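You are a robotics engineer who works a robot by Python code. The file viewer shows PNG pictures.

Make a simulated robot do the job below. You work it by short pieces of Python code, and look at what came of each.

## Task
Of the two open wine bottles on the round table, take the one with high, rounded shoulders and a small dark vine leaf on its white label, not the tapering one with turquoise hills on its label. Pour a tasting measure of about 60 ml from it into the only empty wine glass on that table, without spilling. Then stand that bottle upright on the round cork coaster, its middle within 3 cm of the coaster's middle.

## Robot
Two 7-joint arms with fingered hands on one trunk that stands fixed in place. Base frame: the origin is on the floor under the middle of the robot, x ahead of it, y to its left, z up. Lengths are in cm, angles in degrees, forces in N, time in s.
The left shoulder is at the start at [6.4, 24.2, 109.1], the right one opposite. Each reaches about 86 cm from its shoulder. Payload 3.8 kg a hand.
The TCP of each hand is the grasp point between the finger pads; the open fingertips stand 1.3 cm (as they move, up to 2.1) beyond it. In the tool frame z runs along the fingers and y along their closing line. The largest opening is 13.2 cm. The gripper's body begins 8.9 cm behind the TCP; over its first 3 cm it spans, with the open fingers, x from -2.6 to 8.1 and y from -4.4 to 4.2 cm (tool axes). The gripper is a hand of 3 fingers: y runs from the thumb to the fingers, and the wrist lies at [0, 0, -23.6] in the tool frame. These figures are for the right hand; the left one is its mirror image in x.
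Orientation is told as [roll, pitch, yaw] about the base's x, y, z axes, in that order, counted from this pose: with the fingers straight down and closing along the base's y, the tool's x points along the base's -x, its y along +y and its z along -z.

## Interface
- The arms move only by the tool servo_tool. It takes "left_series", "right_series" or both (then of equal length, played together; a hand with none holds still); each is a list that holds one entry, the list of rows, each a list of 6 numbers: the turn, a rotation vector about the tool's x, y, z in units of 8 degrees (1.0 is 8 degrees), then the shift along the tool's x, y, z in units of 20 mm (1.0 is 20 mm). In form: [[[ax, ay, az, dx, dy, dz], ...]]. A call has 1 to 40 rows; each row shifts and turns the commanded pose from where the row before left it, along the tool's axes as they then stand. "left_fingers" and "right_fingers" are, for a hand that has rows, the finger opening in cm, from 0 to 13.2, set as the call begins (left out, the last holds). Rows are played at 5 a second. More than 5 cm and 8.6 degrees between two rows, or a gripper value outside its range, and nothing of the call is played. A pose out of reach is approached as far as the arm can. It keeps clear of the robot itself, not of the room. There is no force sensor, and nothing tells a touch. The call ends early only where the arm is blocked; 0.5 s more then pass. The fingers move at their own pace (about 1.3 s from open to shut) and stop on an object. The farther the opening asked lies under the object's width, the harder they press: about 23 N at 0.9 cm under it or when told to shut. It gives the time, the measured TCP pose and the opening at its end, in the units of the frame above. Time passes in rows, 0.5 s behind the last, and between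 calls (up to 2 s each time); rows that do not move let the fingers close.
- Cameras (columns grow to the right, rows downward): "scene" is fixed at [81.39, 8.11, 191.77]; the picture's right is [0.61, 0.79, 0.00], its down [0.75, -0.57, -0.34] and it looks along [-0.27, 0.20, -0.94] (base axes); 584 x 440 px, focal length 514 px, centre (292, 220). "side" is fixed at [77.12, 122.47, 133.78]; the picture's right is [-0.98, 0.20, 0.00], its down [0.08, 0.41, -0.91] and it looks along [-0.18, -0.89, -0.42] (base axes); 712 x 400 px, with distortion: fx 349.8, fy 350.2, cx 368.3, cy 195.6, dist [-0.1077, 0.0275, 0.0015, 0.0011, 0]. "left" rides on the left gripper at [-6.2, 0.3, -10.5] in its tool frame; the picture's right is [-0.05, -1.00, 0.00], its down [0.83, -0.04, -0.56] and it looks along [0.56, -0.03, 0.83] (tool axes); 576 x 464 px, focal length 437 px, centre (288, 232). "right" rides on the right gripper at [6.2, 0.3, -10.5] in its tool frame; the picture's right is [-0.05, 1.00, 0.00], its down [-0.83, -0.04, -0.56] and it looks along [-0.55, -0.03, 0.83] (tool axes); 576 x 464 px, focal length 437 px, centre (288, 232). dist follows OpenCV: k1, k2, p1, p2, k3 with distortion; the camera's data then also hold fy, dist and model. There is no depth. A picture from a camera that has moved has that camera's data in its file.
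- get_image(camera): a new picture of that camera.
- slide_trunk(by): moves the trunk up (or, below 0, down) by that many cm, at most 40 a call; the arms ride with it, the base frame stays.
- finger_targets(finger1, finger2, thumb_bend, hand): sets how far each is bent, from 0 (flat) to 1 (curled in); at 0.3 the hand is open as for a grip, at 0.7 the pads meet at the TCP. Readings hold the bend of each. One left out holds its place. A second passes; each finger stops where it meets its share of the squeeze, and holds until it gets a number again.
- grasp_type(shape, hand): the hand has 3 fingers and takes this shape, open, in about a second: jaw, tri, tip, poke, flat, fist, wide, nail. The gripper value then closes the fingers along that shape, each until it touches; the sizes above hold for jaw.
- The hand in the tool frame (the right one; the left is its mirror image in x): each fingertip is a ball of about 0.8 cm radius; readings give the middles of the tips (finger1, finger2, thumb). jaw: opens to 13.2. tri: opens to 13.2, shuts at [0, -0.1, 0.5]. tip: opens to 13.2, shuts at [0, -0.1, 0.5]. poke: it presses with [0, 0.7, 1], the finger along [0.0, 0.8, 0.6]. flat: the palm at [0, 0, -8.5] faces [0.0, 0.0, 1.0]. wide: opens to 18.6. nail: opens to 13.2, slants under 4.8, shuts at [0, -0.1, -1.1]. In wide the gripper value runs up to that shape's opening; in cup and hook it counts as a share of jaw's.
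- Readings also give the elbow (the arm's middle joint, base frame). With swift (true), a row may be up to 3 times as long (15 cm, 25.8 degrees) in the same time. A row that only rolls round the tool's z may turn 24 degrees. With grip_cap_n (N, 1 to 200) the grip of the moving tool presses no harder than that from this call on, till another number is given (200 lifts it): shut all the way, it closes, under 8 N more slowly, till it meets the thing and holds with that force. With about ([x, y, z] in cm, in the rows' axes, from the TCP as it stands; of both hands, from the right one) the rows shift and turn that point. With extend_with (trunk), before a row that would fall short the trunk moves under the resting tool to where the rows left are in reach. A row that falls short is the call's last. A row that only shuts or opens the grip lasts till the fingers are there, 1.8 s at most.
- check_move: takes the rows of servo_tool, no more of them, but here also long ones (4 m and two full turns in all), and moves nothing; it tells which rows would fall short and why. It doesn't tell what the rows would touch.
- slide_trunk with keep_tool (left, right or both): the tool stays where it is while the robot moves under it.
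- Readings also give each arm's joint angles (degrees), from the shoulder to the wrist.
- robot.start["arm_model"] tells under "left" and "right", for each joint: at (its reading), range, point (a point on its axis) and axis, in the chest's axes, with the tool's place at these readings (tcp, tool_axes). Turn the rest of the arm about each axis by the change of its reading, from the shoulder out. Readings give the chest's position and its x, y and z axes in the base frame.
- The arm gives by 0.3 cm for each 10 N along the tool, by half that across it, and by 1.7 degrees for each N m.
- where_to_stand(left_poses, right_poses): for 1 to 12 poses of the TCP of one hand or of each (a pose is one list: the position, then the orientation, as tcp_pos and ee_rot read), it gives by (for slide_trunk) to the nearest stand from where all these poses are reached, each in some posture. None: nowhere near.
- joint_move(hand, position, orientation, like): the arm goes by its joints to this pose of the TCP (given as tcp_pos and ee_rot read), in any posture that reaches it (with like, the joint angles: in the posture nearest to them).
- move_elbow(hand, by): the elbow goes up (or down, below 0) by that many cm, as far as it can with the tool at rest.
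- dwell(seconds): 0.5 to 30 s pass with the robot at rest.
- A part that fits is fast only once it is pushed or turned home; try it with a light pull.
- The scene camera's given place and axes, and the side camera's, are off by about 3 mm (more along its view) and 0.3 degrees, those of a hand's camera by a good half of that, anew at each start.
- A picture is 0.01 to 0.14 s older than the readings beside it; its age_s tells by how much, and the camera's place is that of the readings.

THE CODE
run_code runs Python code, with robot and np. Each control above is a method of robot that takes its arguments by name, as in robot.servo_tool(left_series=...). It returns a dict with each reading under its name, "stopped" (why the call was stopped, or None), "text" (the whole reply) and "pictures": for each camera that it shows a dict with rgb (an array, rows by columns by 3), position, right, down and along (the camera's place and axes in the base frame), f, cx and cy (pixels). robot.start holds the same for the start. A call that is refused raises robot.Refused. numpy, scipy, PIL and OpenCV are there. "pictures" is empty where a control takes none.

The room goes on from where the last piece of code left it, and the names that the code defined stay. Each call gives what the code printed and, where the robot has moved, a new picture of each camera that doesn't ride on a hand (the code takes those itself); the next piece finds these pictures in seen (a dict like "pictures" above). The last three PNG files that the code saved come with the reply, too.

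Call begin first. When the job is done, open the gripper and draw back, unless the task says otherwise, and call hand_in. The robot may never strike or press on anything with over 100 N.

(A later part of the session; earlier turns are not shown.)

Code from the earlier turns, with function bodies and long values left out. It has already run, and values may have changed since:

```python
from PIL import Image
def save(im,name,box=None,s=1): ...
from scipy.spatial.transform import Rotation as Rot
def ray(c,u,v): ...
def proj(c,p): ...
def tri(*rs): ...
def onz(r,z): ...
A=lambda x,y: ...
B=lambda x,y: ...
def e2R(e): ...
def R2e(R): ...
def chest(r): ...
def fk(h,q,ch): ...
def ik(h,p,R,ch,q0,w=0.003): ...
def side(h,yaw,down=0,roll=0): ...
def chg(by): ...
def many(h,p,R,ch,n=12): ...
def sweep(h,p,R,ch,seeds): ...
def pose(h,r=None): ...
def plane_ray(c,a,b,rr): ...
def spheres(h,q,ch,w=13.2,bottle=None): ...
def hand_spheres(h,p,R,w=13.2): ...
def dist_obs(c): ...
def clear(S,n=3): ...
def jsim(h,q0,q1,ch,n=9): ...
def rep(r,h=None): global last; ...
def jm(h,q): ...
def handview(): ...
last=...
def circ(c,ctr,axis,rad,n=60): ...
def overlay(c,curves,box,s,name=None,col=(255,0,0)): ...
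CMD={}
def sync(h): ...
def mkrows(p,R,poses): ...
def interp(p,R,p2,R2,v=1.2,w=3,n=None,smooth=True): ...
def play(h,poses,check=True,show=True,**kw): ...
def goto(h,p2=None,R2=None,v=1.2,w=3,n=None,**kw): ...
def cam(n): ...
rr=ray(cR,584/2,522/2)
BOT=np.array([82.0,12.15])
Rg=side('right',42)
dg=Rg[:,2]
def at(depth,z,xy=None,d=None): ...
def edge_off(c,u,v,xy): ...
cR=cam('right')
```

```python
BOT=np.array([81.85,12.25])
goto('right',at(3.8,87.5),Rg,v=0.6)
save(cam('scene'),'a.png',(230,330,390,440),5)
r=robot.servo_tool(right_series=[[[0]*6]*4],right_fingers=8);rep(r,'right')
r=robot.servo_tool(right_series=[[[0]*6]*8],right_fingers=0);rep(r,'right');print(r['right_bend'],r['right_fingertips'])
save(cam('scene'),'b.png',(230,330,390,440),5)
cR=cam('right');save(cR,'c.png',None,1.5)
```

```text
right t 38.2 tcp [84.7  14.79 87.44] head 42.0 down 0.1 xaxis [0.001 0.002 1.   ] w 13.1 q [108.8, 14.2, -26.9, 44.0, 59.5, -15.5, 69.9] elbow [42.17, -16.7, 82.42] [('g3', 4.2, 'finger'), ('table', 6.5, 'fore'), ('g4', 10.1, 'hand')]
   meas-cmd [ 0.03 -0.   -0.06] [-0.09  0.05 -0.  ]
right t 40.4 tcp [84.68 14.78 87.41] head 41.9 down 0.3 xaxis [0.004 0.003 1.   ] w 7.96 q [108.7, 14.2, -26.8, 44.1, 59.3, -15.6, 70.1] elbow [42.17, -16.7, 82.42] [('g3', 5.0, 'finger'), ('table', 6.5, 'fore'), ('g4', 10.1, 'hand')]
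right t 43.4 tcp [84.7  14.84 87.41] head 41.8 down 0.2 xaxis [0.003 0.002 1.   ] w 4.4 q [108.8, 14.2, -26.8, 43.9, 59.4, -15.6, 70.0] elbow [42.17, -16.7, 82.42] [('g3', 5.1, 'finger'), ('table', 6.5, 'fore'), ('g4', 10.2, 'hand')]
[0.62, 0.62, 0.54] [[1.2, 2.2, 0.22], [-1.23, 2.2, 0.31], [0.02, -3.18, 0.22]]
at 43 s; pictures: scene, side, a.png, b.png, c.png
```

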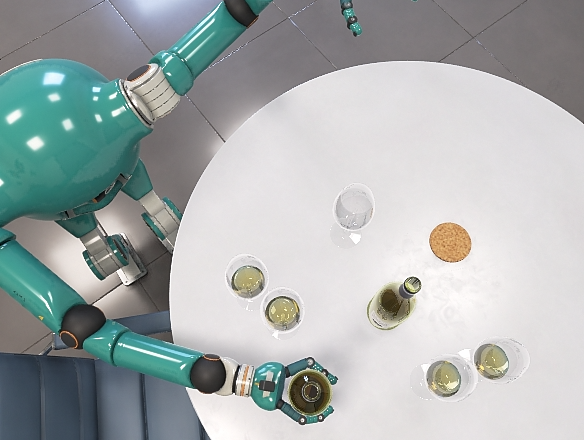

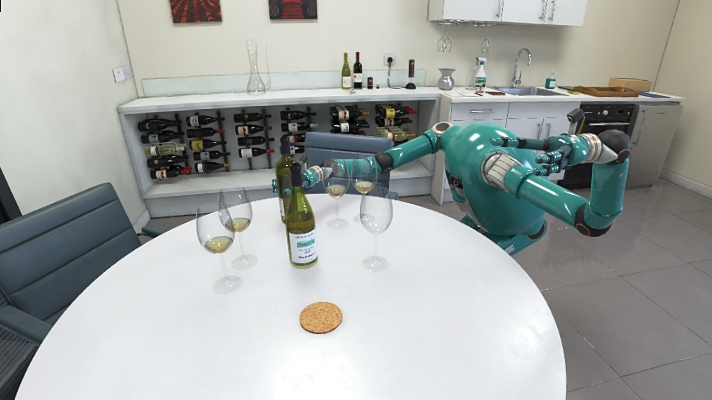

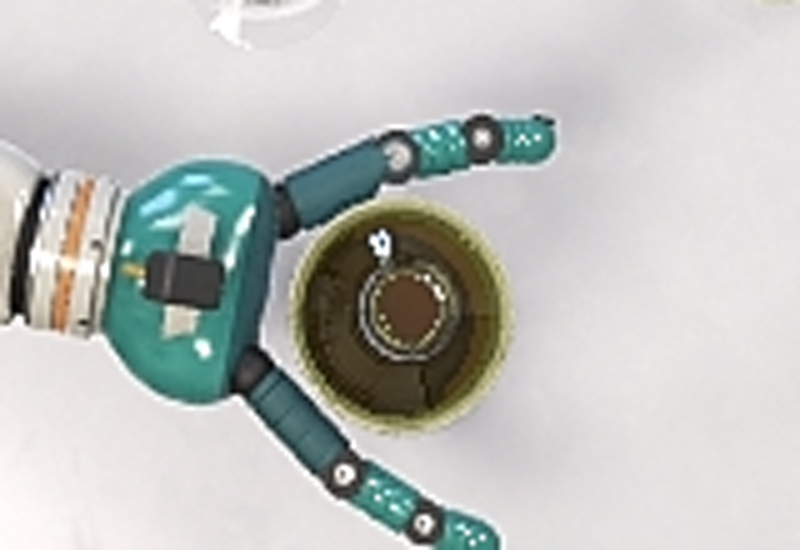

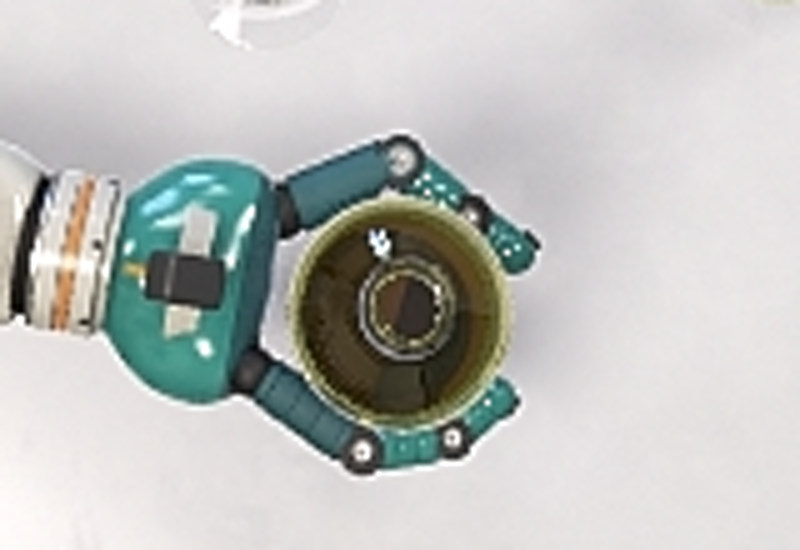

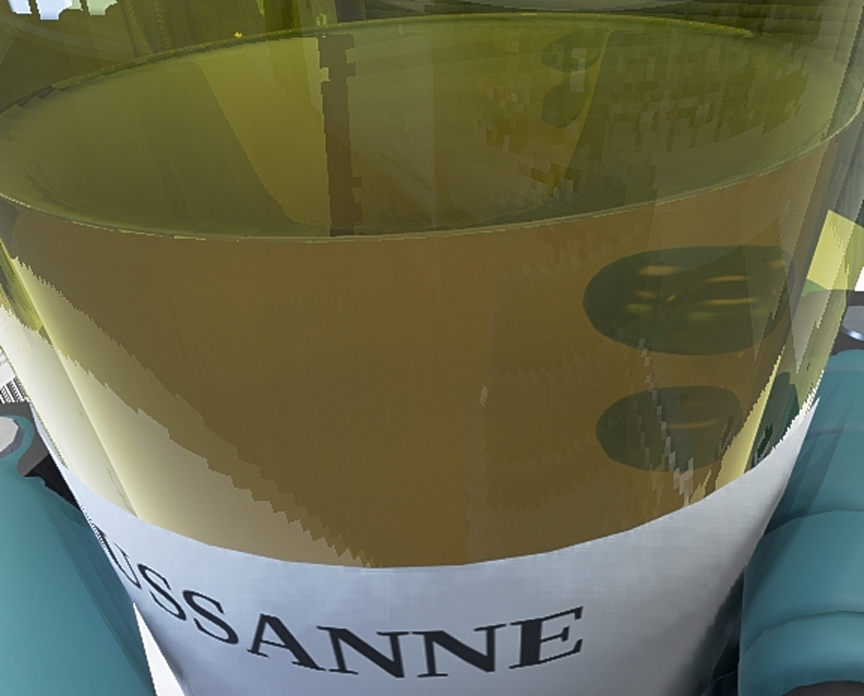

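```python
c0=cR
goto('right',at(3.8,90.5),Rg,v=0.4)
robot.dwell(seconds=1)
cR=cam('right');
Image.fromarray(np.hstack([c0['rgb'],cR['rgb']])).save('a.png')
save(cam('side'),'b.png',(240,110,400,280),5)
print(last['right_bend'],last['right_fingertips'])
```

```text
right t 46.1 tcp [84.67 14.88 90.47] head 41.8 down 0.4 xaxis [ 0.01  -0.002  1.   ] w 4.37 q [111.0, 15.0, -26.5, 45.1, 55.1, -18.3, 75.9] elbow [42.77, -16.94, 83.86] [('g3', 5.0, 'finger'), ('table', 8.6, 'fore'), ('g4', 10.1, 'hand')]
   meas-cmd [-0.    0.09 -0.03] [ 0.12  0.59 -0.2 ]
[0.62, 0.62, 0.54] [[1.2, 2.2, 0.22], [-1.13, 2.31, 0.28], [0.02, -3.18, 0.22]]
at 47 s; pictures: scene, side, a.png, b.png
```

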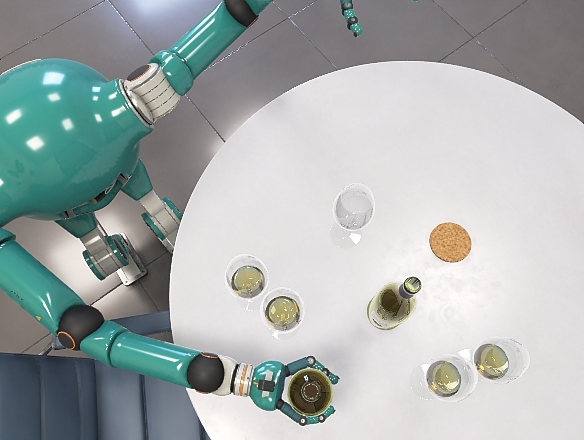

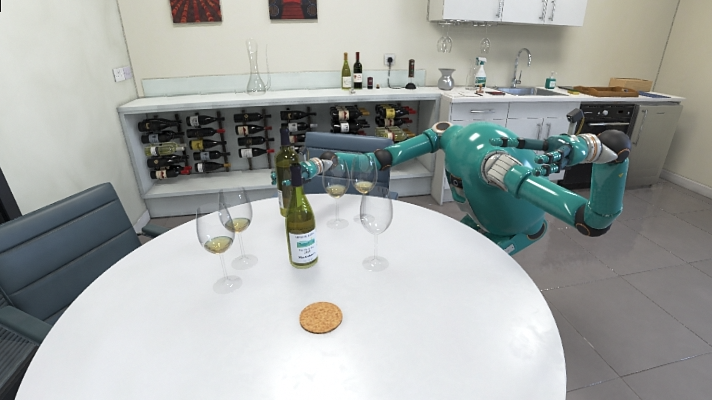

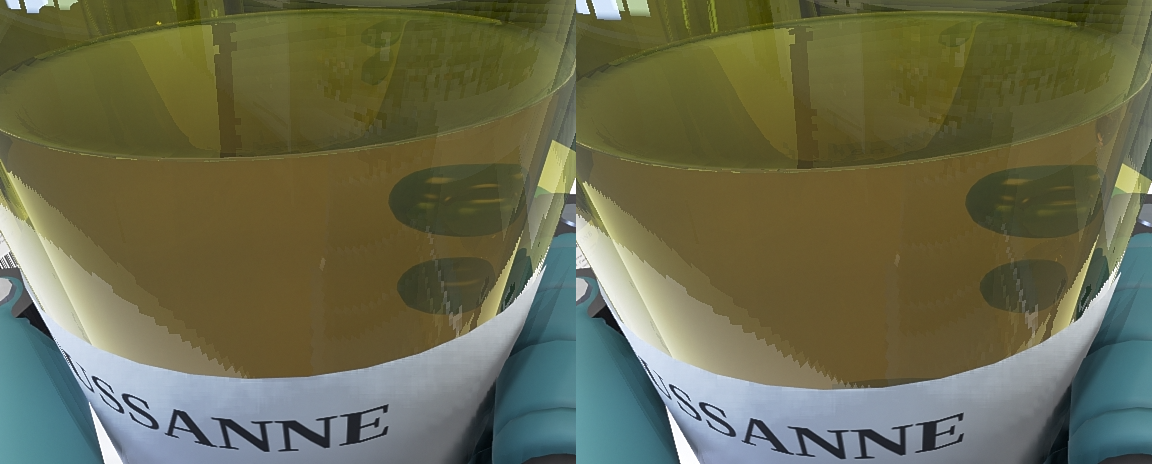

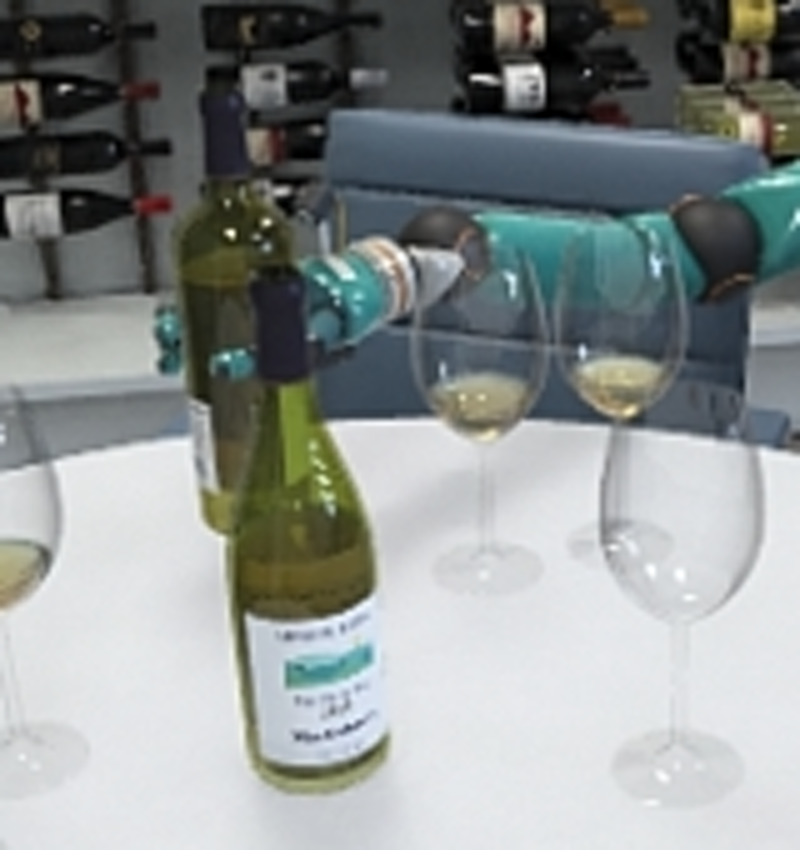

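```python
c1=cR
goto('right',at(3.8,93,np.array([79,5.0])),Rg,v=0.8)
rep(robot.slide_trunk(by=19));print(last['chest position'])
cR=cam('right');
Image.fromarray(np.hstack([c1['rgb'],cR['rgb']])).save('a.png')
```

```text
right t 49.7 tcp [81.83  7.84 92.99] head 41.9 down 0.3 xaxis [ 0.009 -0.001  1.   ] w 4.37 q [101.4, 23.9, -20.5, 68.6, 46.4, -30.9, 86.0] elbow [42.12, -23.58, 80.19] [('g3', 6.7, 'finger'), ('chair', 7.5, 'upper'), ('table', 11.1, 'fore')]
   meas-cmd [ 0.01  0.3  -0.01] [ 0.08  0.49 -0.1 ]
left t 53.0 tcp [ 36.51  65.96 132.16] head 0.0 down 0.7 xaxis [-0.012  0.001 -1.   ] w 13.17 q [-0.9, 77.7, 94.7, 89.3, 95.7, -71.3, 76.3] elbow [2.98, 56.25, 105.81] [('table', 29.3, 'upper'), ('empty', 40.4, 'finger'), ('g4', 46.0, 'upper')]
right t 53.0 tcp [ 81.88   7.67 111.91] head 41.9 down 0.1 xaxis [ 0.005 -0.002  1.   ] w 4.39 q [93.7, 10.5, -3.7, 51.6, 54.1, -32.3, 59.2] elbow [38.23, -18.36, 100.7] [('g3', 15.3, 'finger'), ('chair', 17.8, 'upper'), ('g4', 18.9, 'hand')]
[3.57, 0.01, 110.03]
at 53 s; pictures: scene, side, a.png
```

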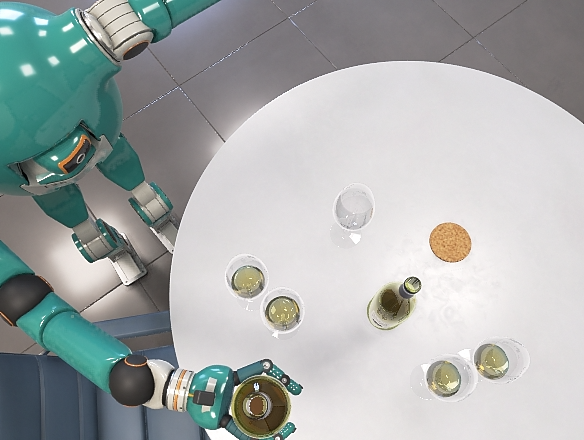

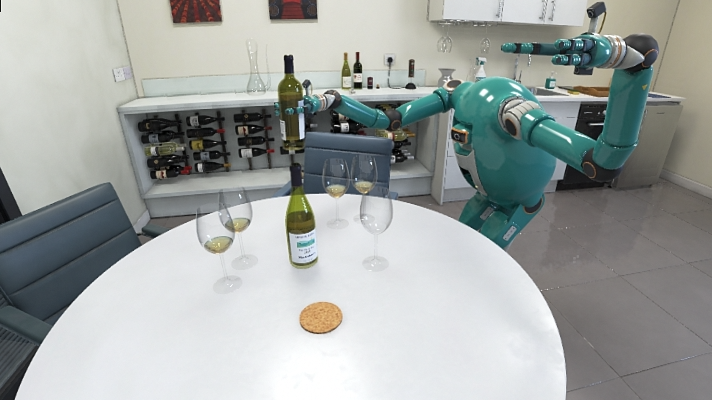

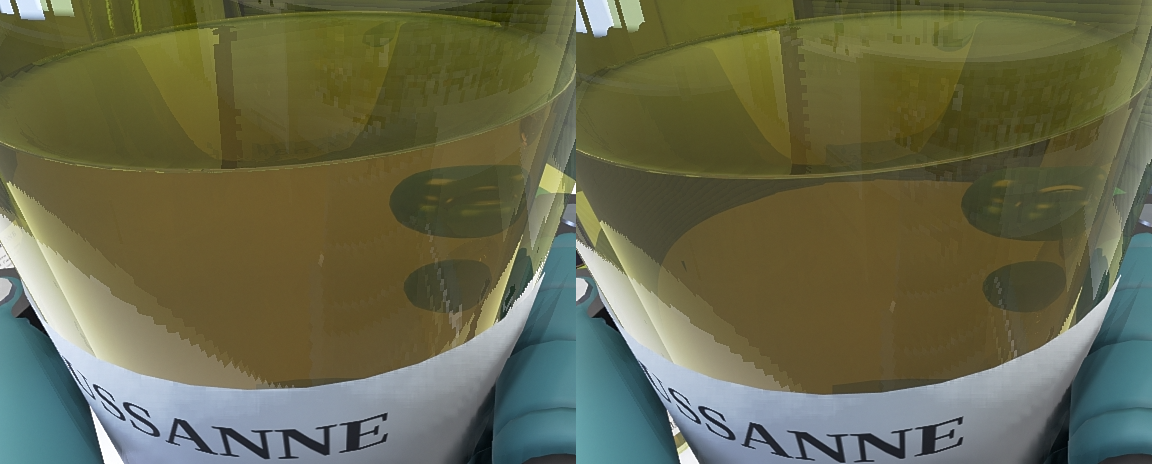

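```python
def predict(h,poses,every=4,w=5,q=None,ch=None):
    q=np.array(last[h+'_joint angles']) if q is None else q;ch=ch or chest(last)
    for i,(p,R) in enumerate(poses):
        q,e=ik(h,p,R,ch,q,w=0.01)
        if i%every==every-1 or i==len(poses)-1:
            print('  ',p.round(),'q',q.round(),'e',round(e,2),'elbow',fk(h,q,ch)[2][3].round(),clear(spheres(h,q,ch,w)))
    return q
def chain(p,R,wps,**kw):
    out=[]
    for p2,R2 in wps:
        out+=interp(p,R,np.array(p2,float),R2,**kw);p,R=out[-1]
    return out
def bp(h,xy,z,head,depth=3.8,down=0):
    R=side(h,head,down);return np.array([*xy,z])+R[:,2]*depth,R
sync('right');sync('left');CMD['right']=(CMD['right'][0],Rg)
wps=[bp('right',(68,3),116,42),bp('right',(50,8),116,50),bp('right',(44,30),114,65),bp('right',(44,30),88,65)]
predict('right',chain(*CMD['right'],wps,v=2),every=3)
goto('right',*wps[0],v=1.2)
```

```text
[ 76.   7. 114.] q [ 86.  10.  -3.  74.  40. -43.  75.] e 0.01 elbow [ 37. -20.  96.] [('chair', 14.4, 'upper'), ('g3', 16.3, 'finger'), ('g4', 18.2, 'hand')]
   [ 71.   6. 116.] q [ 81.  10.  -2.  91.  34. -53.  83.] e 0.0 elbow [ 36. -20.  94.] [('chair', 12.6, 'upper'), ('g3', 18.0, 'finger'), ('g4', 18.6, 'hand')]
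   [ 66.   7. 116.] q [ 77.   8.  -4. 101.  31. -59.  87.] e 0.0 elbow [ 35. -20.  92.] [('chair', 12.2, 'upper'), ('g4', 17.3, 'hand'), ('g3', 17.7, 'finger')]
   [ 59.   9. 116.] q [ 74.   5.  -7. 113.  28. -66.  92.] e 0.0 elbow [ 33. -19.  90.] [('chair', 12.5, 'upper'), ('g4', 16.7, 'hand'), ('g3', 18.5, 'finger')]
   [ 54.  11. 116.] q [ 71.   2. -11. 122.  24. -71.  96.] e 0.0 elbow [ 32. -18.  89.] [('chair', 13.6, 'upper'), ('g4', 17.2, 'hand'), ('g3', 19.3, 'finger')]
   [ 52.  14. 116.] q [ 71.  -0. -14. 122.  22. -71.  97.] e 0.0 elbow [ 31. -16.  89.] [('chair', 15.1, 'upper'), ('g4', 16.6, 'hand'), ('g3', 19.1, 'finger')]
   [ 50.  20. 115.] q [ 73.  -5. -20. 116.  19. -67.  97.] e 0.0 elbow [ 30. -13.  89.] [('g4', 15.4, 'hand'), ('chair', 17.7, 'upper'), ('table', 18.4, 'upper')]
   [ 48.  27. 115.] q [ 75. -11. -24. 107.  17. -61.  97.] e 0.0 elbow [ 29. -10.  90.] [('g4', 15.4, 'hand'), ('table', 17.6, 'upper'), ('g3', 19.8, 'finger')]
   [ 46.  32. 114.] q [ 78. -15. -27.  99.  17. -55.  96.] e 0.0 elbow [29. -7. 91.] [('g4', 16.6, 'hand'), ('table', 17.5, 'upper'), ('empty', 18.1, 'finger')]
   [ 46.  33. 111.] q [ 74. -15. -30.  97.  17. -50.  95.] e 0.0 elbow [28. -8. 90.] [('g4', 14.8, 'hand'), ('empty', 15.3, 'finger'), ('table', 17.2, 'upper')]
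   [ 46.  33. 105.] q [ 66. -13. -35.  96.  16. -42.  93.] e 0.0 elbow [ 26. -10.  87.] [('empty', 10.4, 'finger'), ('g4', 10.7, 'finger'), ('g3', 16.5, 'finger')]
   [46. 33. 97.] q [ 59. -10. -40.  92.  17. -32.  91.] e 0.0 elbow [ 24. -12.  84.] [('empty', 7.7, 'finger'), ('g4', 8.1, 'finger'), ('table', 14.3, 'fore')]
   [46. 33. 91.] q [ 56.  -7. -44.  86.  18. -21.  89.] e 0.0 elbow [ 23. -14.  83.] [('empty', 7.7, 'finger'), ('g4', 8.1, 'finger'), ('table', 10.6, 'fore')]
   [46. 33. 88.] q [ 55.  -7. -46.  82.  19. -16.  89.] e 0.0 elbow [ 22. -14.  82.] [('empty', 7.7, 'finger'), ('g4', 8.1, 'finger'), ('table', 8.6, 'fore')]
right t 55.4 tcp [ 70.76   5.55 116.15] head 41.7 down 0.1 xaxis [ 0.003 -0.001  1.   ] w 4.39 q [81.1, 10.2, -2.8, 90.7, 33.5, -53.2, 84.2] elbow [35.79, -20.58, 94.24] [('chair', 12.5, 'upper'), ('g3', 18.3, 'finger'), ('g4', 18.7, 'hand')]
   meas-cmd [-0.06  0.01  0.15] [ 0.06  0.19 -0.3 ]
at 55 s; pictures: scene, side
```

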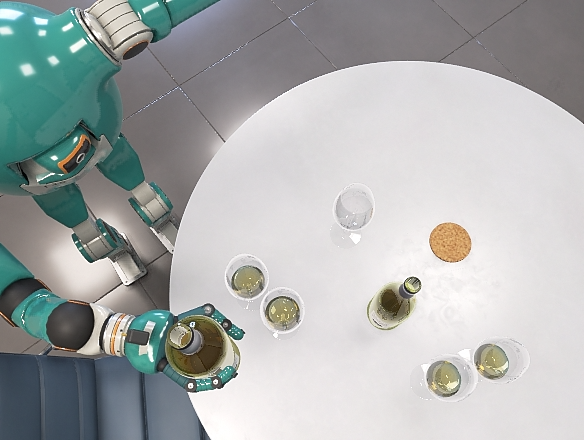

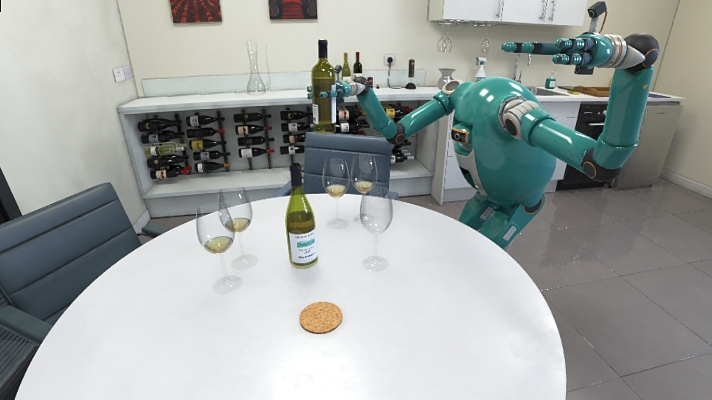

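```python
rep(robot.move_elbow(hand='right',by=6),'right')
wps=[bp('right',(51,10),116,55),bp('right',(44,30),114,72),bp('right',(44,30),88,72)]
predict('right',chain(*CMD['right'],wps,v=2),every=3)
```

```text
right t 56.7 tcp [ 70.71   5.55 116.14] head 41.8 down 0.1 xaxis [ 0.003 -0.001  1.   ] w 4.38 q [85.9, 31.3, -26.9, 91.0, 36.5, -39.2, 111.0] elbow [37.63, -29.79, 99.83] [('chair', 9.7, 'upper'), ('g3', 18.2, 'finger'), ('g4', 18.7, 'hand')]
   [ 66.   7. 116.] q [ 84.  31. -27.  99.  35. -43. 113.] e 0.0 elbow [ 37. -30.  98.] [('chair', 8.5, 'upper'), ('g4', 17.1, 'hand'), ('g3', 17.6, 'finger')]
   [ 60.  10. 116.] q [ 82.  29. -28. 109.  33. -48. 117.] e 0.0 elbow [ 37. -30.  97.] [('chair', 7.5, 'upper'), ('g4', 16.1, 'hand'), ('g3', 18.1, 'finger')]
   [ 54.  13. 116.] q [ 81.  27. -29. 117.  31. -52. 120.] e 0.0 elbow [ 37. -28.  96.] [('chair', 7.4, 'upper'), ('g4', 16.3, 'hand'), ('g3', 18.5, 'finger')]
   [ 52.  16. 116.] q [ 82.  24. -31. 117.  30. -53. 120.] e 0.0 elbow [ 37. -26.  96.] [('chair', 8.7, 'upper'), ('g4', 15.8, 'hand'), ('g3', 18.5, 'finger')]
   [ 50.  21. 115.] q [ 84.  17. -35. 112.  29. -50. 120.] e 0.0 elbow [ 37. -23.  96.] [('chair', 11.9, 'upper'), ('g4', 14.9, 'hand'), ('g3', 18.8, 'finger')]
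   [ 48.  28. 115.] q [ 88.  11. -39. 104.  28. -45. 118.] e 0.0 elbow [ 37. -18.  97.] [('g4', 15.1, 'hand'), ('chair', 15.9, 'upper'), ('g3', 19.7, 'finger')]
   [ 46.  33. 114.] q [ 91.   5. -42.  97.  29. -41. 117.] e 0.0 elbow [ 36. -15.  98.] [('g4', 16.1, 'hand'), ('empty', 18.0, 'finger'), ('chair', 18.7, 'upper')]
   [ 45.  34. 111.] q [ 88.   4. -44.  96.  28. -37. 116.] e 0.0 elbow [ 35. -15.  96.] [('g4', 14.1, 'hand'), ('empty', 15.2, 'finger'), ('chair', 18.1, 'upper')]
   [ 45.  34. 105.] q [ 80.   4. -48.  94.  24. -31. 114.] e 0.0 elbow [ 34. -16.  92.] [('g4', 9.9, 'hand'), ('empty', 10.3, 'finger'), ('chair', 15.9, 'upper')]
   [45. 34. 97.] q [ 73.   4. -52.  90.  20. -22. 112.] e 0.0 elbow [ 31. -17.  89.] [('empty', 7.6, 'finger'), ('g4', 7.8, 'hand'), ('chair', 14.4, 'upper')]
   [45. 34. 91.] q [ 68.   3. -56.  84.  18. -13. 110.] e 0.0 elbow [ 29. -17.  87.] [('empty', 7.6, 'finger'), ('g4', 7.8, 'hand'), ('table', 11.4, 'fore')]
   [45. 34. 88.] q [ 67.   3. -57.  80.  17.  -9. 109.] e 0.0 elbow [ 28. -17.  86.] [('empty', 7.6, 'finger'), ('g4', 7.8, 'hand'), ('table', 9.3, 'fore')]
at 57 s; pictures: scene, side
```

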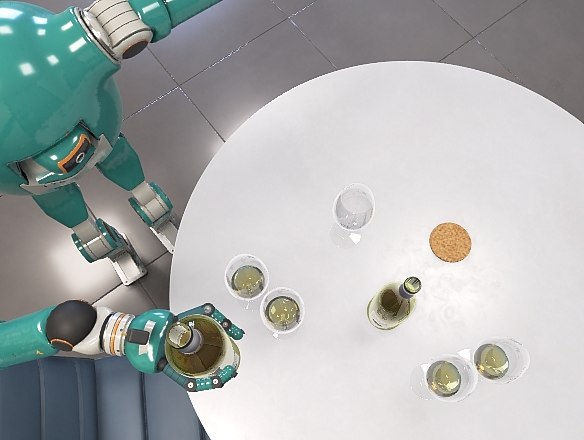

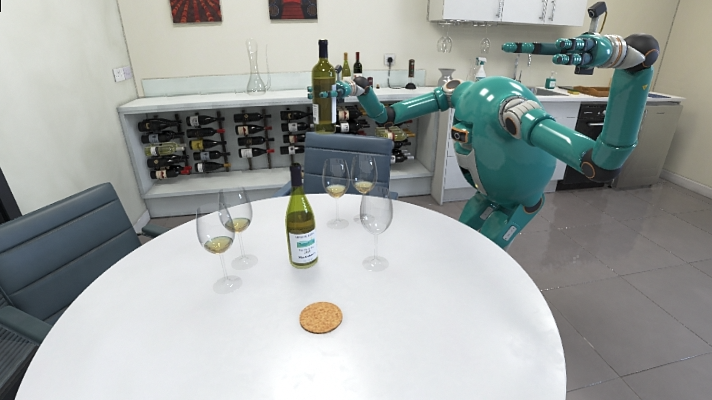

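```python
goto('right',*wps[0],v=1.2)
goto('right',*wps[1],v=1.2)
goto('right',*bp('right',(44,30),90,72),v=1.2)
cR=cam('right');
Image.fromarray(np.hstack([c0['rgb'],cR['rgb']])).save('a.png')
cS=cam('side');save(cS,'b.png',(340,120,520,290),5)
```

```text
right t 60.3 tcp [ 53.28  13.17 116.22] head 54.8 down 0.1 xaxis [ 0.006 -0.003  1.   ] w 4.38 q [80.6, 26.5, -29.4, 118.3, 30.9, -53.4, 121.0] elbow [36.4, -28.13, 96.39] [('chair', 7.6, 'upper'), ('g4', 16.6, 'hand'), ('g3', 18.9, 'finger')]
   meas-cmd [0.1  0.06 0.22] [ 0.18  0.36 -0.2 ]
right t 64.7 tcp [ 45.07  33.63 114.24] head 71.8 down 0.2 xaxis [0.004 0.003 1.   ] w 4.36 q [91.9, 4.4, -42.2, 95.7, 29.5, -40.5, 117.2] elbow [36.38, -13.94, 98.32] [('g4', 16.6, 'hand'), ('empty', 17.9, 'finger'), ('chair', 19.4, 'upper')]
   meas-cmd [-0.1   0.02  0.24] [-0.15  0.26 -0.2 ]
right t 69.1 tcp [45.04 33.77 90.21] head 71.7 down 0.3 xaxis [0.005 0.005 1.   ] w 4.36 q [67.3, 2.8, -55.3, 83.4, 18.2, -13.2, 108.3] elbow [28.64, -16.88, 86.43] [('empty', 7.8, 'finger'), ('g4', 8.0, 'hand'), ('table', 10.9, 'fore')]
   meas-cmd [-0.13  0.16  0.21] [-0.26  0.3  -0.3 ]
at 69 s; pictures: scene, side, a.png, b.png
```

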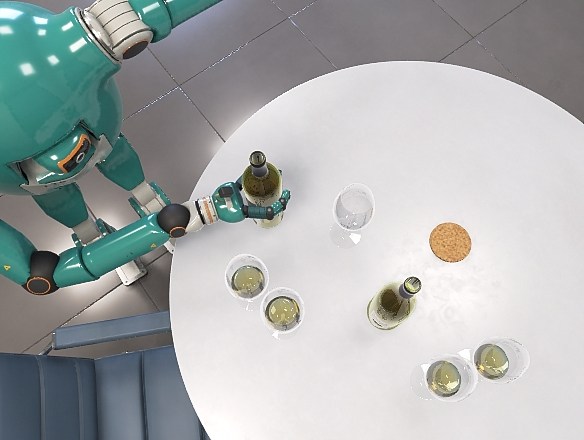

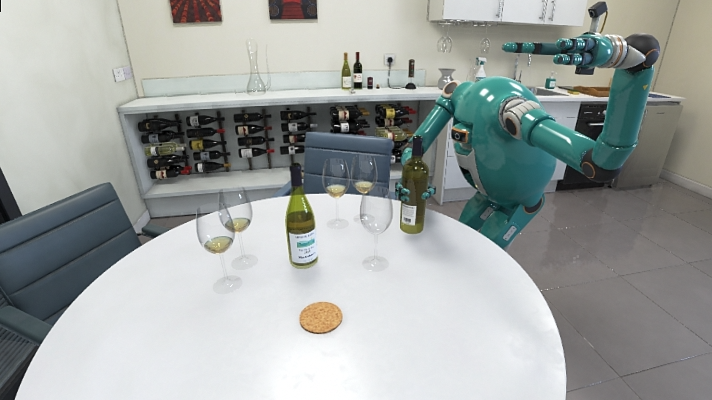

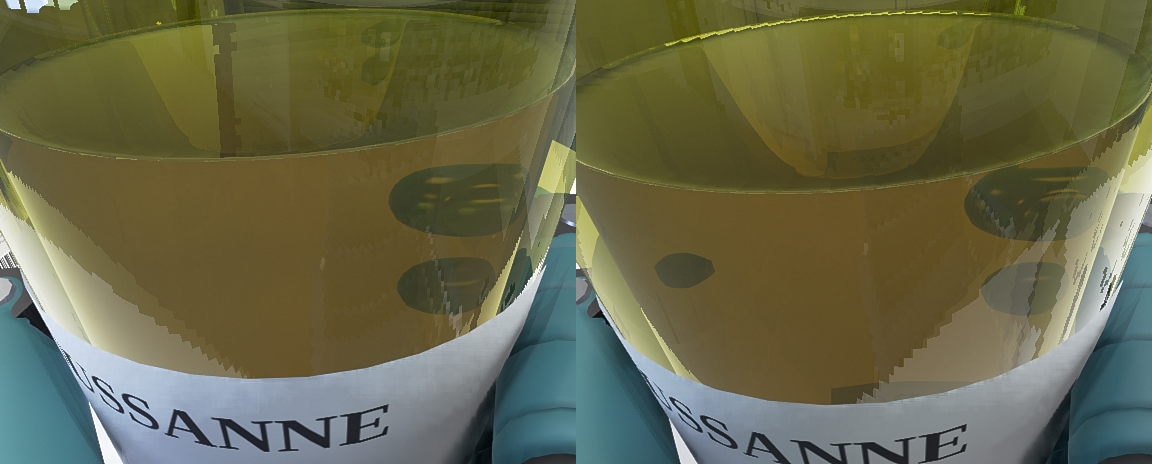

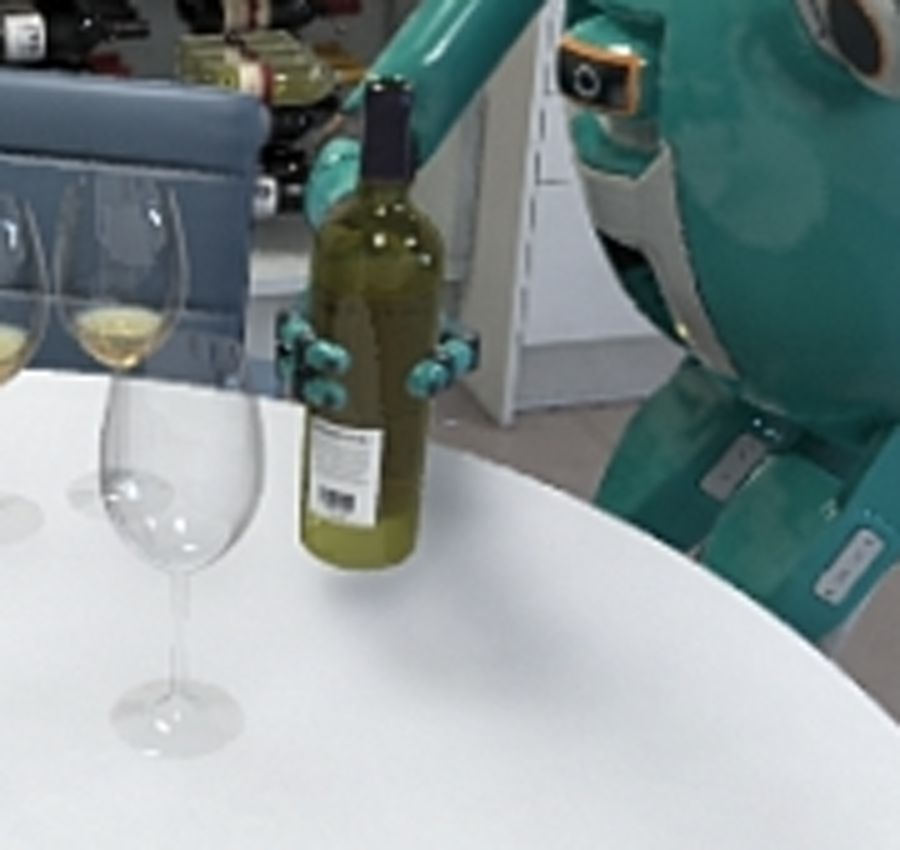

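```python
c1=cR
goto('right',*bp('right',(44,30),88.0,72),v=0.5)
for z in [87.6,87.3,87.1]:
    goto('right',*bp('right',(44,30),z,72),n=2)
cR=cam('right');
Image.fromarray(np.hstack([c1['rgb'],cR['rgb']])).save('a.png')
cS=cam('side');save(cS,'b.png',(340,120,520,290),5)
```

```text
right t 70.4 tcp [44.99 33.58 88.23] head 71.6 down 0.4 xaxis [0.007 0.006 1.   ] w 4.36 q [66.0, 2.5, -56.2, 81.1, 18.0, -10.3, 107.4] elbow [27.99, -17.06, 85.63] [('empty', 7.9, 'finger'), ('g4', 8.1, 'hand'), ('table', 9.4, 'fore')]
   meas-cmd [-0.18 -0.03  0.23] [-0.33  0.38 -0.4 ]
right t 71.0 tcp [44.97 33.75 88.01] head 71.7 down 0.3 xaxis [0.005 0.005 1.   ] w 4.36 q [65.9, 2.3, -56.4, 80.4, 18.0, -9.8, 107.2] elbow [27.87, -17.09, 85.96] [('empty', 7.8, 'finger'), ('g4', 8.1, 'hand'), ('table', 9.1, 'fore')]
   meas-cmd [-0.2   0.14  0.41] [-0.27  0.3  -0.3 ]
right t 72.4 tcp [44.95 33.65 87.66] head 71.7 down 0.3 xaxis [0.006 0.004 1.   ] w 4.36 q [65.8, 2.3, -56.5, 80.0, 18.1, -9.2, 107.1] elbow [27.96, -17.23, 85.89] [('empty', 7.8, 'finger'), ('g4', 8.0, 'hand'), ('table', 9.0, 'fore')]
   meas-cmd [-0.22  0.04  0.36] [-0.24  0.32 -0.3 ]
right t 72.9 tcp [44.93 33.64 87.64] head 71.7 down 0.5 xaxis [0.005 0.007 1.   ] w 4.36 q [65.9, 2.5, -56.7, 80.0, 18.3, -9.2, 107.1] elbow [27.85, -17.2, 85.87] [('empty', 7.9, 'finger'), ('g4', 8.0, 'hand'), ('table', 8.9, 'fore')]
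   meas-cmd [-0.24  0.03  0.54] [-0.39  0.31 -0.3 ]
at 73 s; pictures: scene, side, a.png, b.png
```

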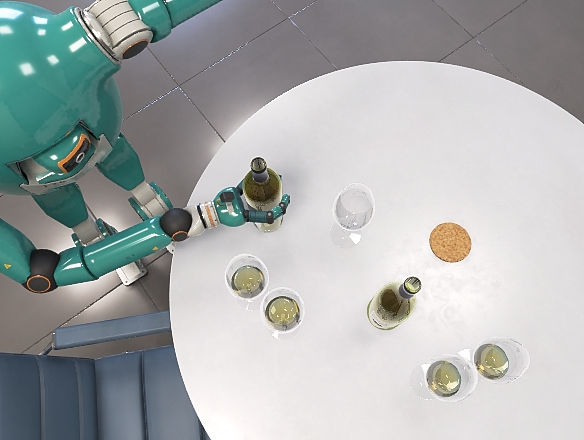

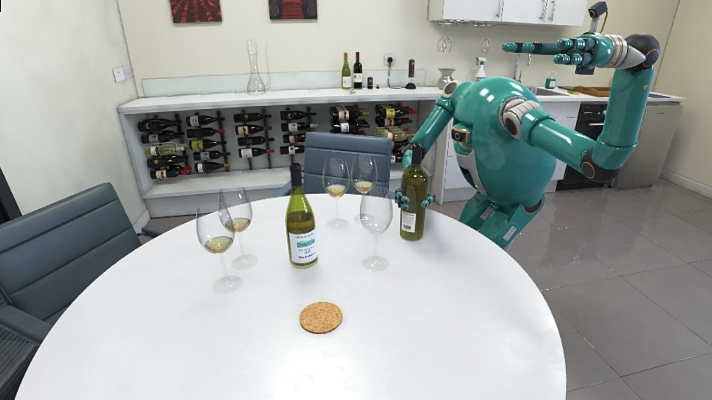

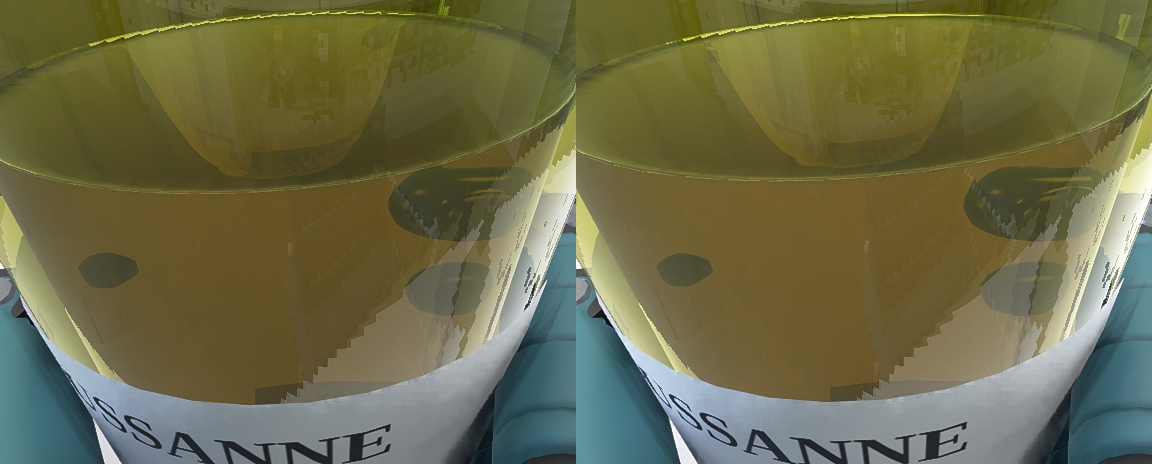

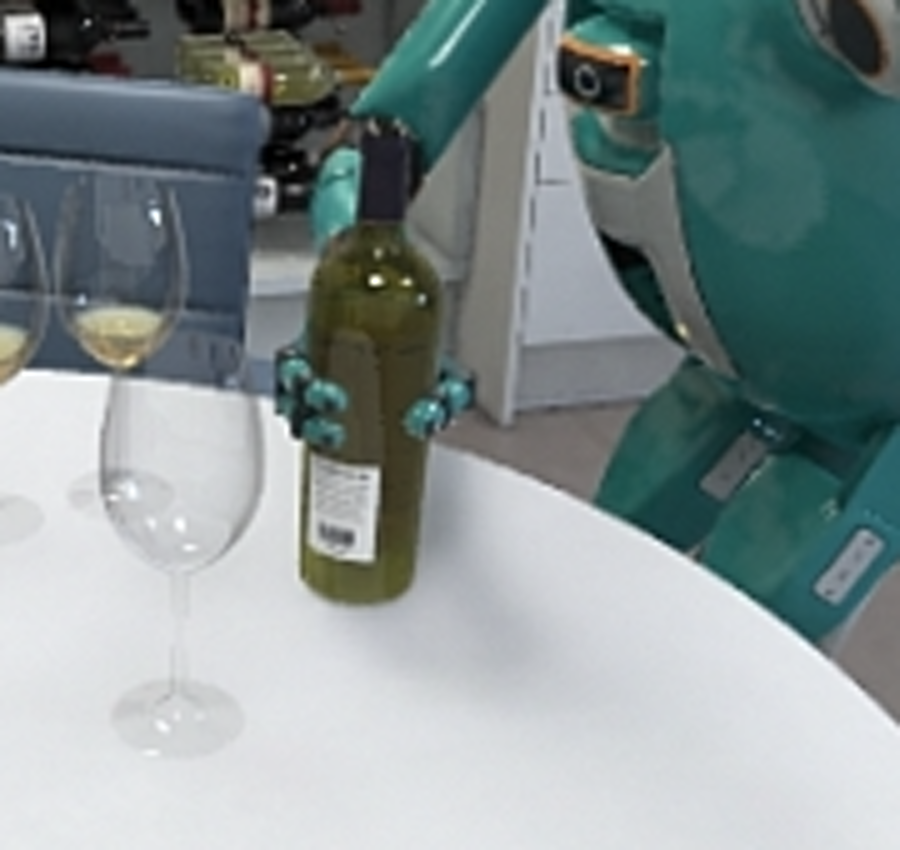

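```python
goto('right',*bp('right',(44,30),87.0,72),n=2)
Z4=[[[0]*6]*4]
rep(robot.servo_tool(right_series=Z4,right_fingers=5.5),'right')
rep(robot.servo_tool(right_series=Z4,right_fingers=8),'right')
rep(robot.servo_tool(right_series=Z4,right_fingers=13.2),'right')
cR=cam('right');save(cR,'a.png')
cS=cam('side');save(cS,'b.png',(340,120,520,290),5)
```

```text
right t 73.7 tcp [44.92 33.68 87.62] head 71.8 down 0.8 xaxis [0.007 0.012 1.   ] w 4.33 q [66.1, 2.4, -56.7, 80.0, 18.3, -9.5, 107.1] elbow [27.9, -17.04, 85.89] [('empty', 7.8, 'finger'), ('g4', 8.0, 'hand'), ('table', 9.0, 'fore')]
   meas-cmd [-0.25  0.07  0.62] [-0.69  0.4  -0.2 ]
right t 75.7 tcp [44.9  33.72 87.21] head 71.5 down 0.1 xaxis [ 0.009 -0.001  1.   ] w 5.21 q [65.5, 2.2, -56.6, 79.4, 18.2, -8.3, 107.0] elbow [28.03, -16.82, 85.48] [('empty', 7.6, 'finger'), ('g4', 8.0, 'hand'), ('table', 8.7, 'fore')]
right t 77.0 tcp [44.92 33.68 87.21] head 71.7 down 0.0 xaxis [ 0.005 -0.001  1.   ] w 8.0 q [65.6, 2.4, -56.8, 79.4, 18.3, -8.2, 107.0] elbow [27.76, -17.3, 85.69] [('empty', 6.9, 'finger'), ('g4', 8.0, 'hand'), ('table', 8.7, 'fore')]
right t 78.6 tcp [44.91 33.68 87.21] head 71.8 down 0.0 xaxis [ 0.005 -0.001  1.   ] w 13.13 q [65.6, 2.4, -56.8, 79.4, 18.3, -8.2, 107.0] elbow [27.76, -17.3, 85.69] [('empty', 6.1, 'finger'), ('g4', 7.3, 'finger'), ('table', 8.7, 'fore')]
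at 79 s; pictures: scene, side, a.png, b.png
```

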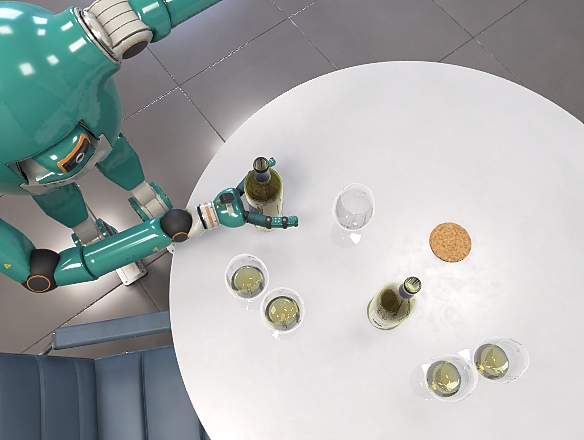

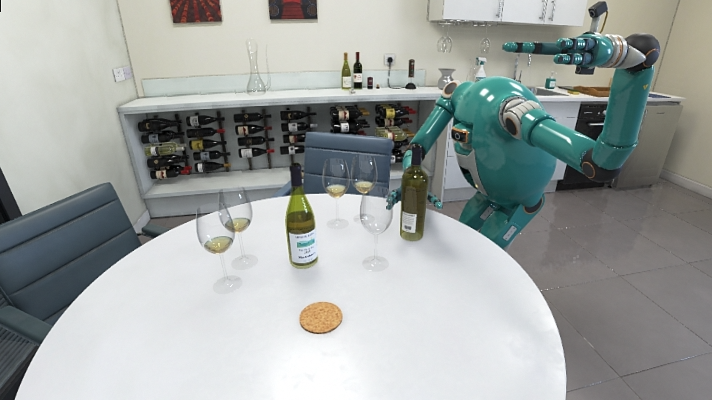

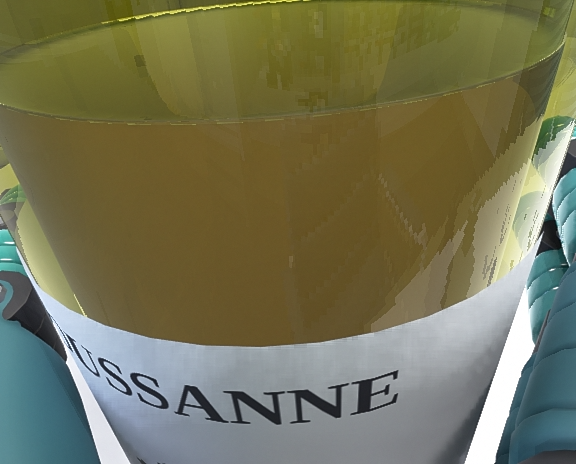

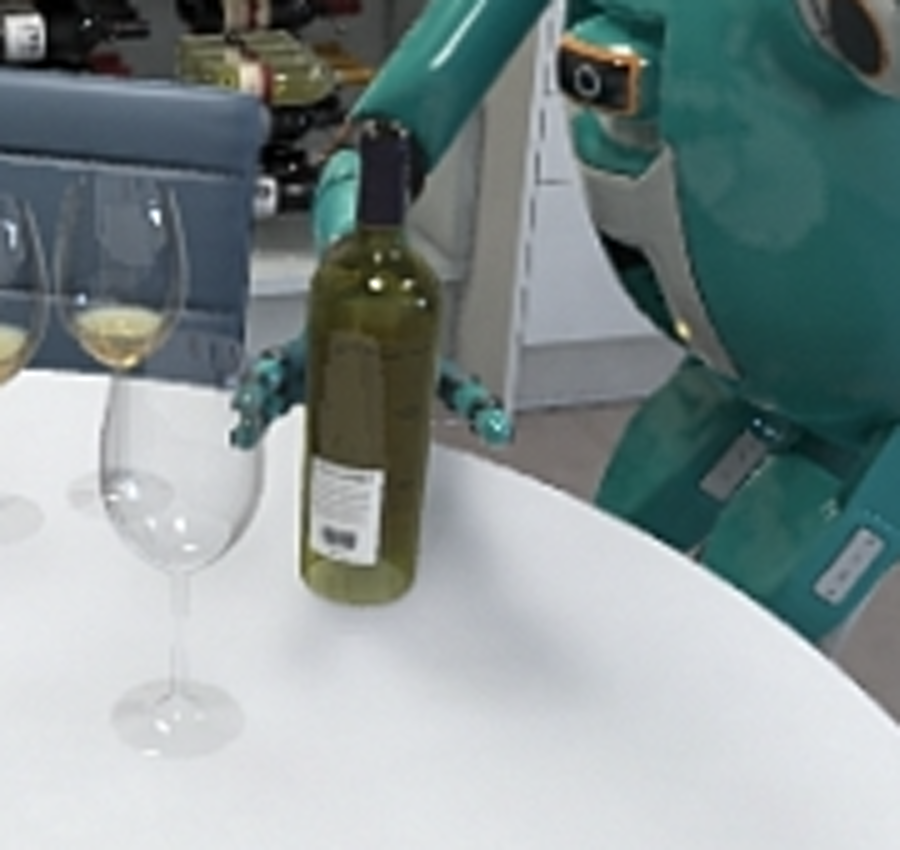

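```python
R72=side('right',72)
wps=[(bp('right',(44,30),88,72,-2)),(bp('right',(44,30),108,72,-4)),(np.array([44,13,112.]),side('right',66))]
predict('right',chain(*CMD['right'],wps,v=2),every=4,w=13.2)
goto('right',*wps[0],v=0.8);goto('right',*wps[1],v=1.5);goto('right',*wps[2],v=1.5)
cR=cam('right');save(cR,'a.png',None,2)
```

```text
[43. 28. 89.] q [ 61.  12. -56.  96.  19. -14. 107.] e 0.0 elbow [ 27. -23.  84.] [('g4', 4.9, 'finger'), ('chair', 8.9, 'upper'), ('table', 10.8, 'fore')]
   [43. 27. 97.] q [ 66.  13. -52. 105.  21. -26. 110.] e 0.0 elbow [ 30. -23.  86.] [('g4', 4.6, 'finger'), ('chair', 8.5, 'upper'), ('g3', 12.2, 'finger')]
   [ 43.  26. 105.] q [ 74.  13. -46. 112.  25. -38. 114.] e 0.0 elbow [ 33. -22.  90.] [('g4', 8.5, 'finger'), ('chair', 9.8, 'upper'), ('g3', 14.4, 'finger')]
   [ 43.  23. 109.] q [ 75.  17. -42. 118.  28. -44. 116.] e 0.0 elbow [ 34. -23.  91.] [('chair', 8.5, 'upper'), ('g4', 11.1, 'finger'), ('g3', 15.6, 'finger')]
   [ 44.  14. 112.] q [ 73.  28. -34. 130.  35. -49. 119.] e 0.0 elbow [ 34. -30.  92.] [('chair', 3.1, 'upper'), ('g4', 13.2, 'finger'), ('g3', 17.4, 'finger')]
   [ 44.  13. 112.] q [ 72.  30. -32. 132.  36. -50. 119.] e 0.0 elbow [ 34. -31.  93.] [('chair', 2.5, 'upper'), ('g4', 13.8, 'finger'), ('g3', 18.0, 'finger')]
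right t 80.7 tcp [43.08 28.16 88.21] head 71.8 down 0.1 xaxis [ 0.009 -0.002  1.   ] w 13.13 q [60.7, 11.4, -56.9, 94.7, 15.3, -13.3, 111.0] elbow [27.03, -22.83, 84.25] [('g4', 5.1, 'finger'), ('chair', 9.0, 'upper'), ('table', 10.1, 'hand')]
   meas-cmd [-0.3   0.06  0.21] [ 0.1   0.49 -0.2 ]
right t 84.0 tcp [ 42.63  26.21 108.13] head 71.7 down 0.1 xaxis [ 0.01  -0.002  1.   ] w 13.13 q [78.0, 14.0, -45.2, 113.2, 25.9, -41.0, 118.6] elbow [34.53, -21.52, 92.2] [('chair', 10.8, 'upper'), ('g4', 11.0, 'finger'), ('g3', 16.1, 'finger')]
   meas-cmd [-0.13  0.01  0.13] [ 0.1   0.59 -0.3 ]
right t 86.4 tcp [ 43.92  13.13 112.14] head 66.0 down 0.2 xaxis [0.003 0.002 1.   ] w 13.13 q [73.6, 31.3, -33.3, 131.5, 35.3, -49.3, 121.4] elbow [34.14, -31.98, 93.16] [('chair', 2.9, 'upper'), ('g4', 13.9, 'finger'), ('g3', 18.1, 'finger')]
   meas-cmd [-0.08  0.13  0.14] [-0.1   0.17  0.  ]
at 86 s; pictures: scene, side, a.png
```

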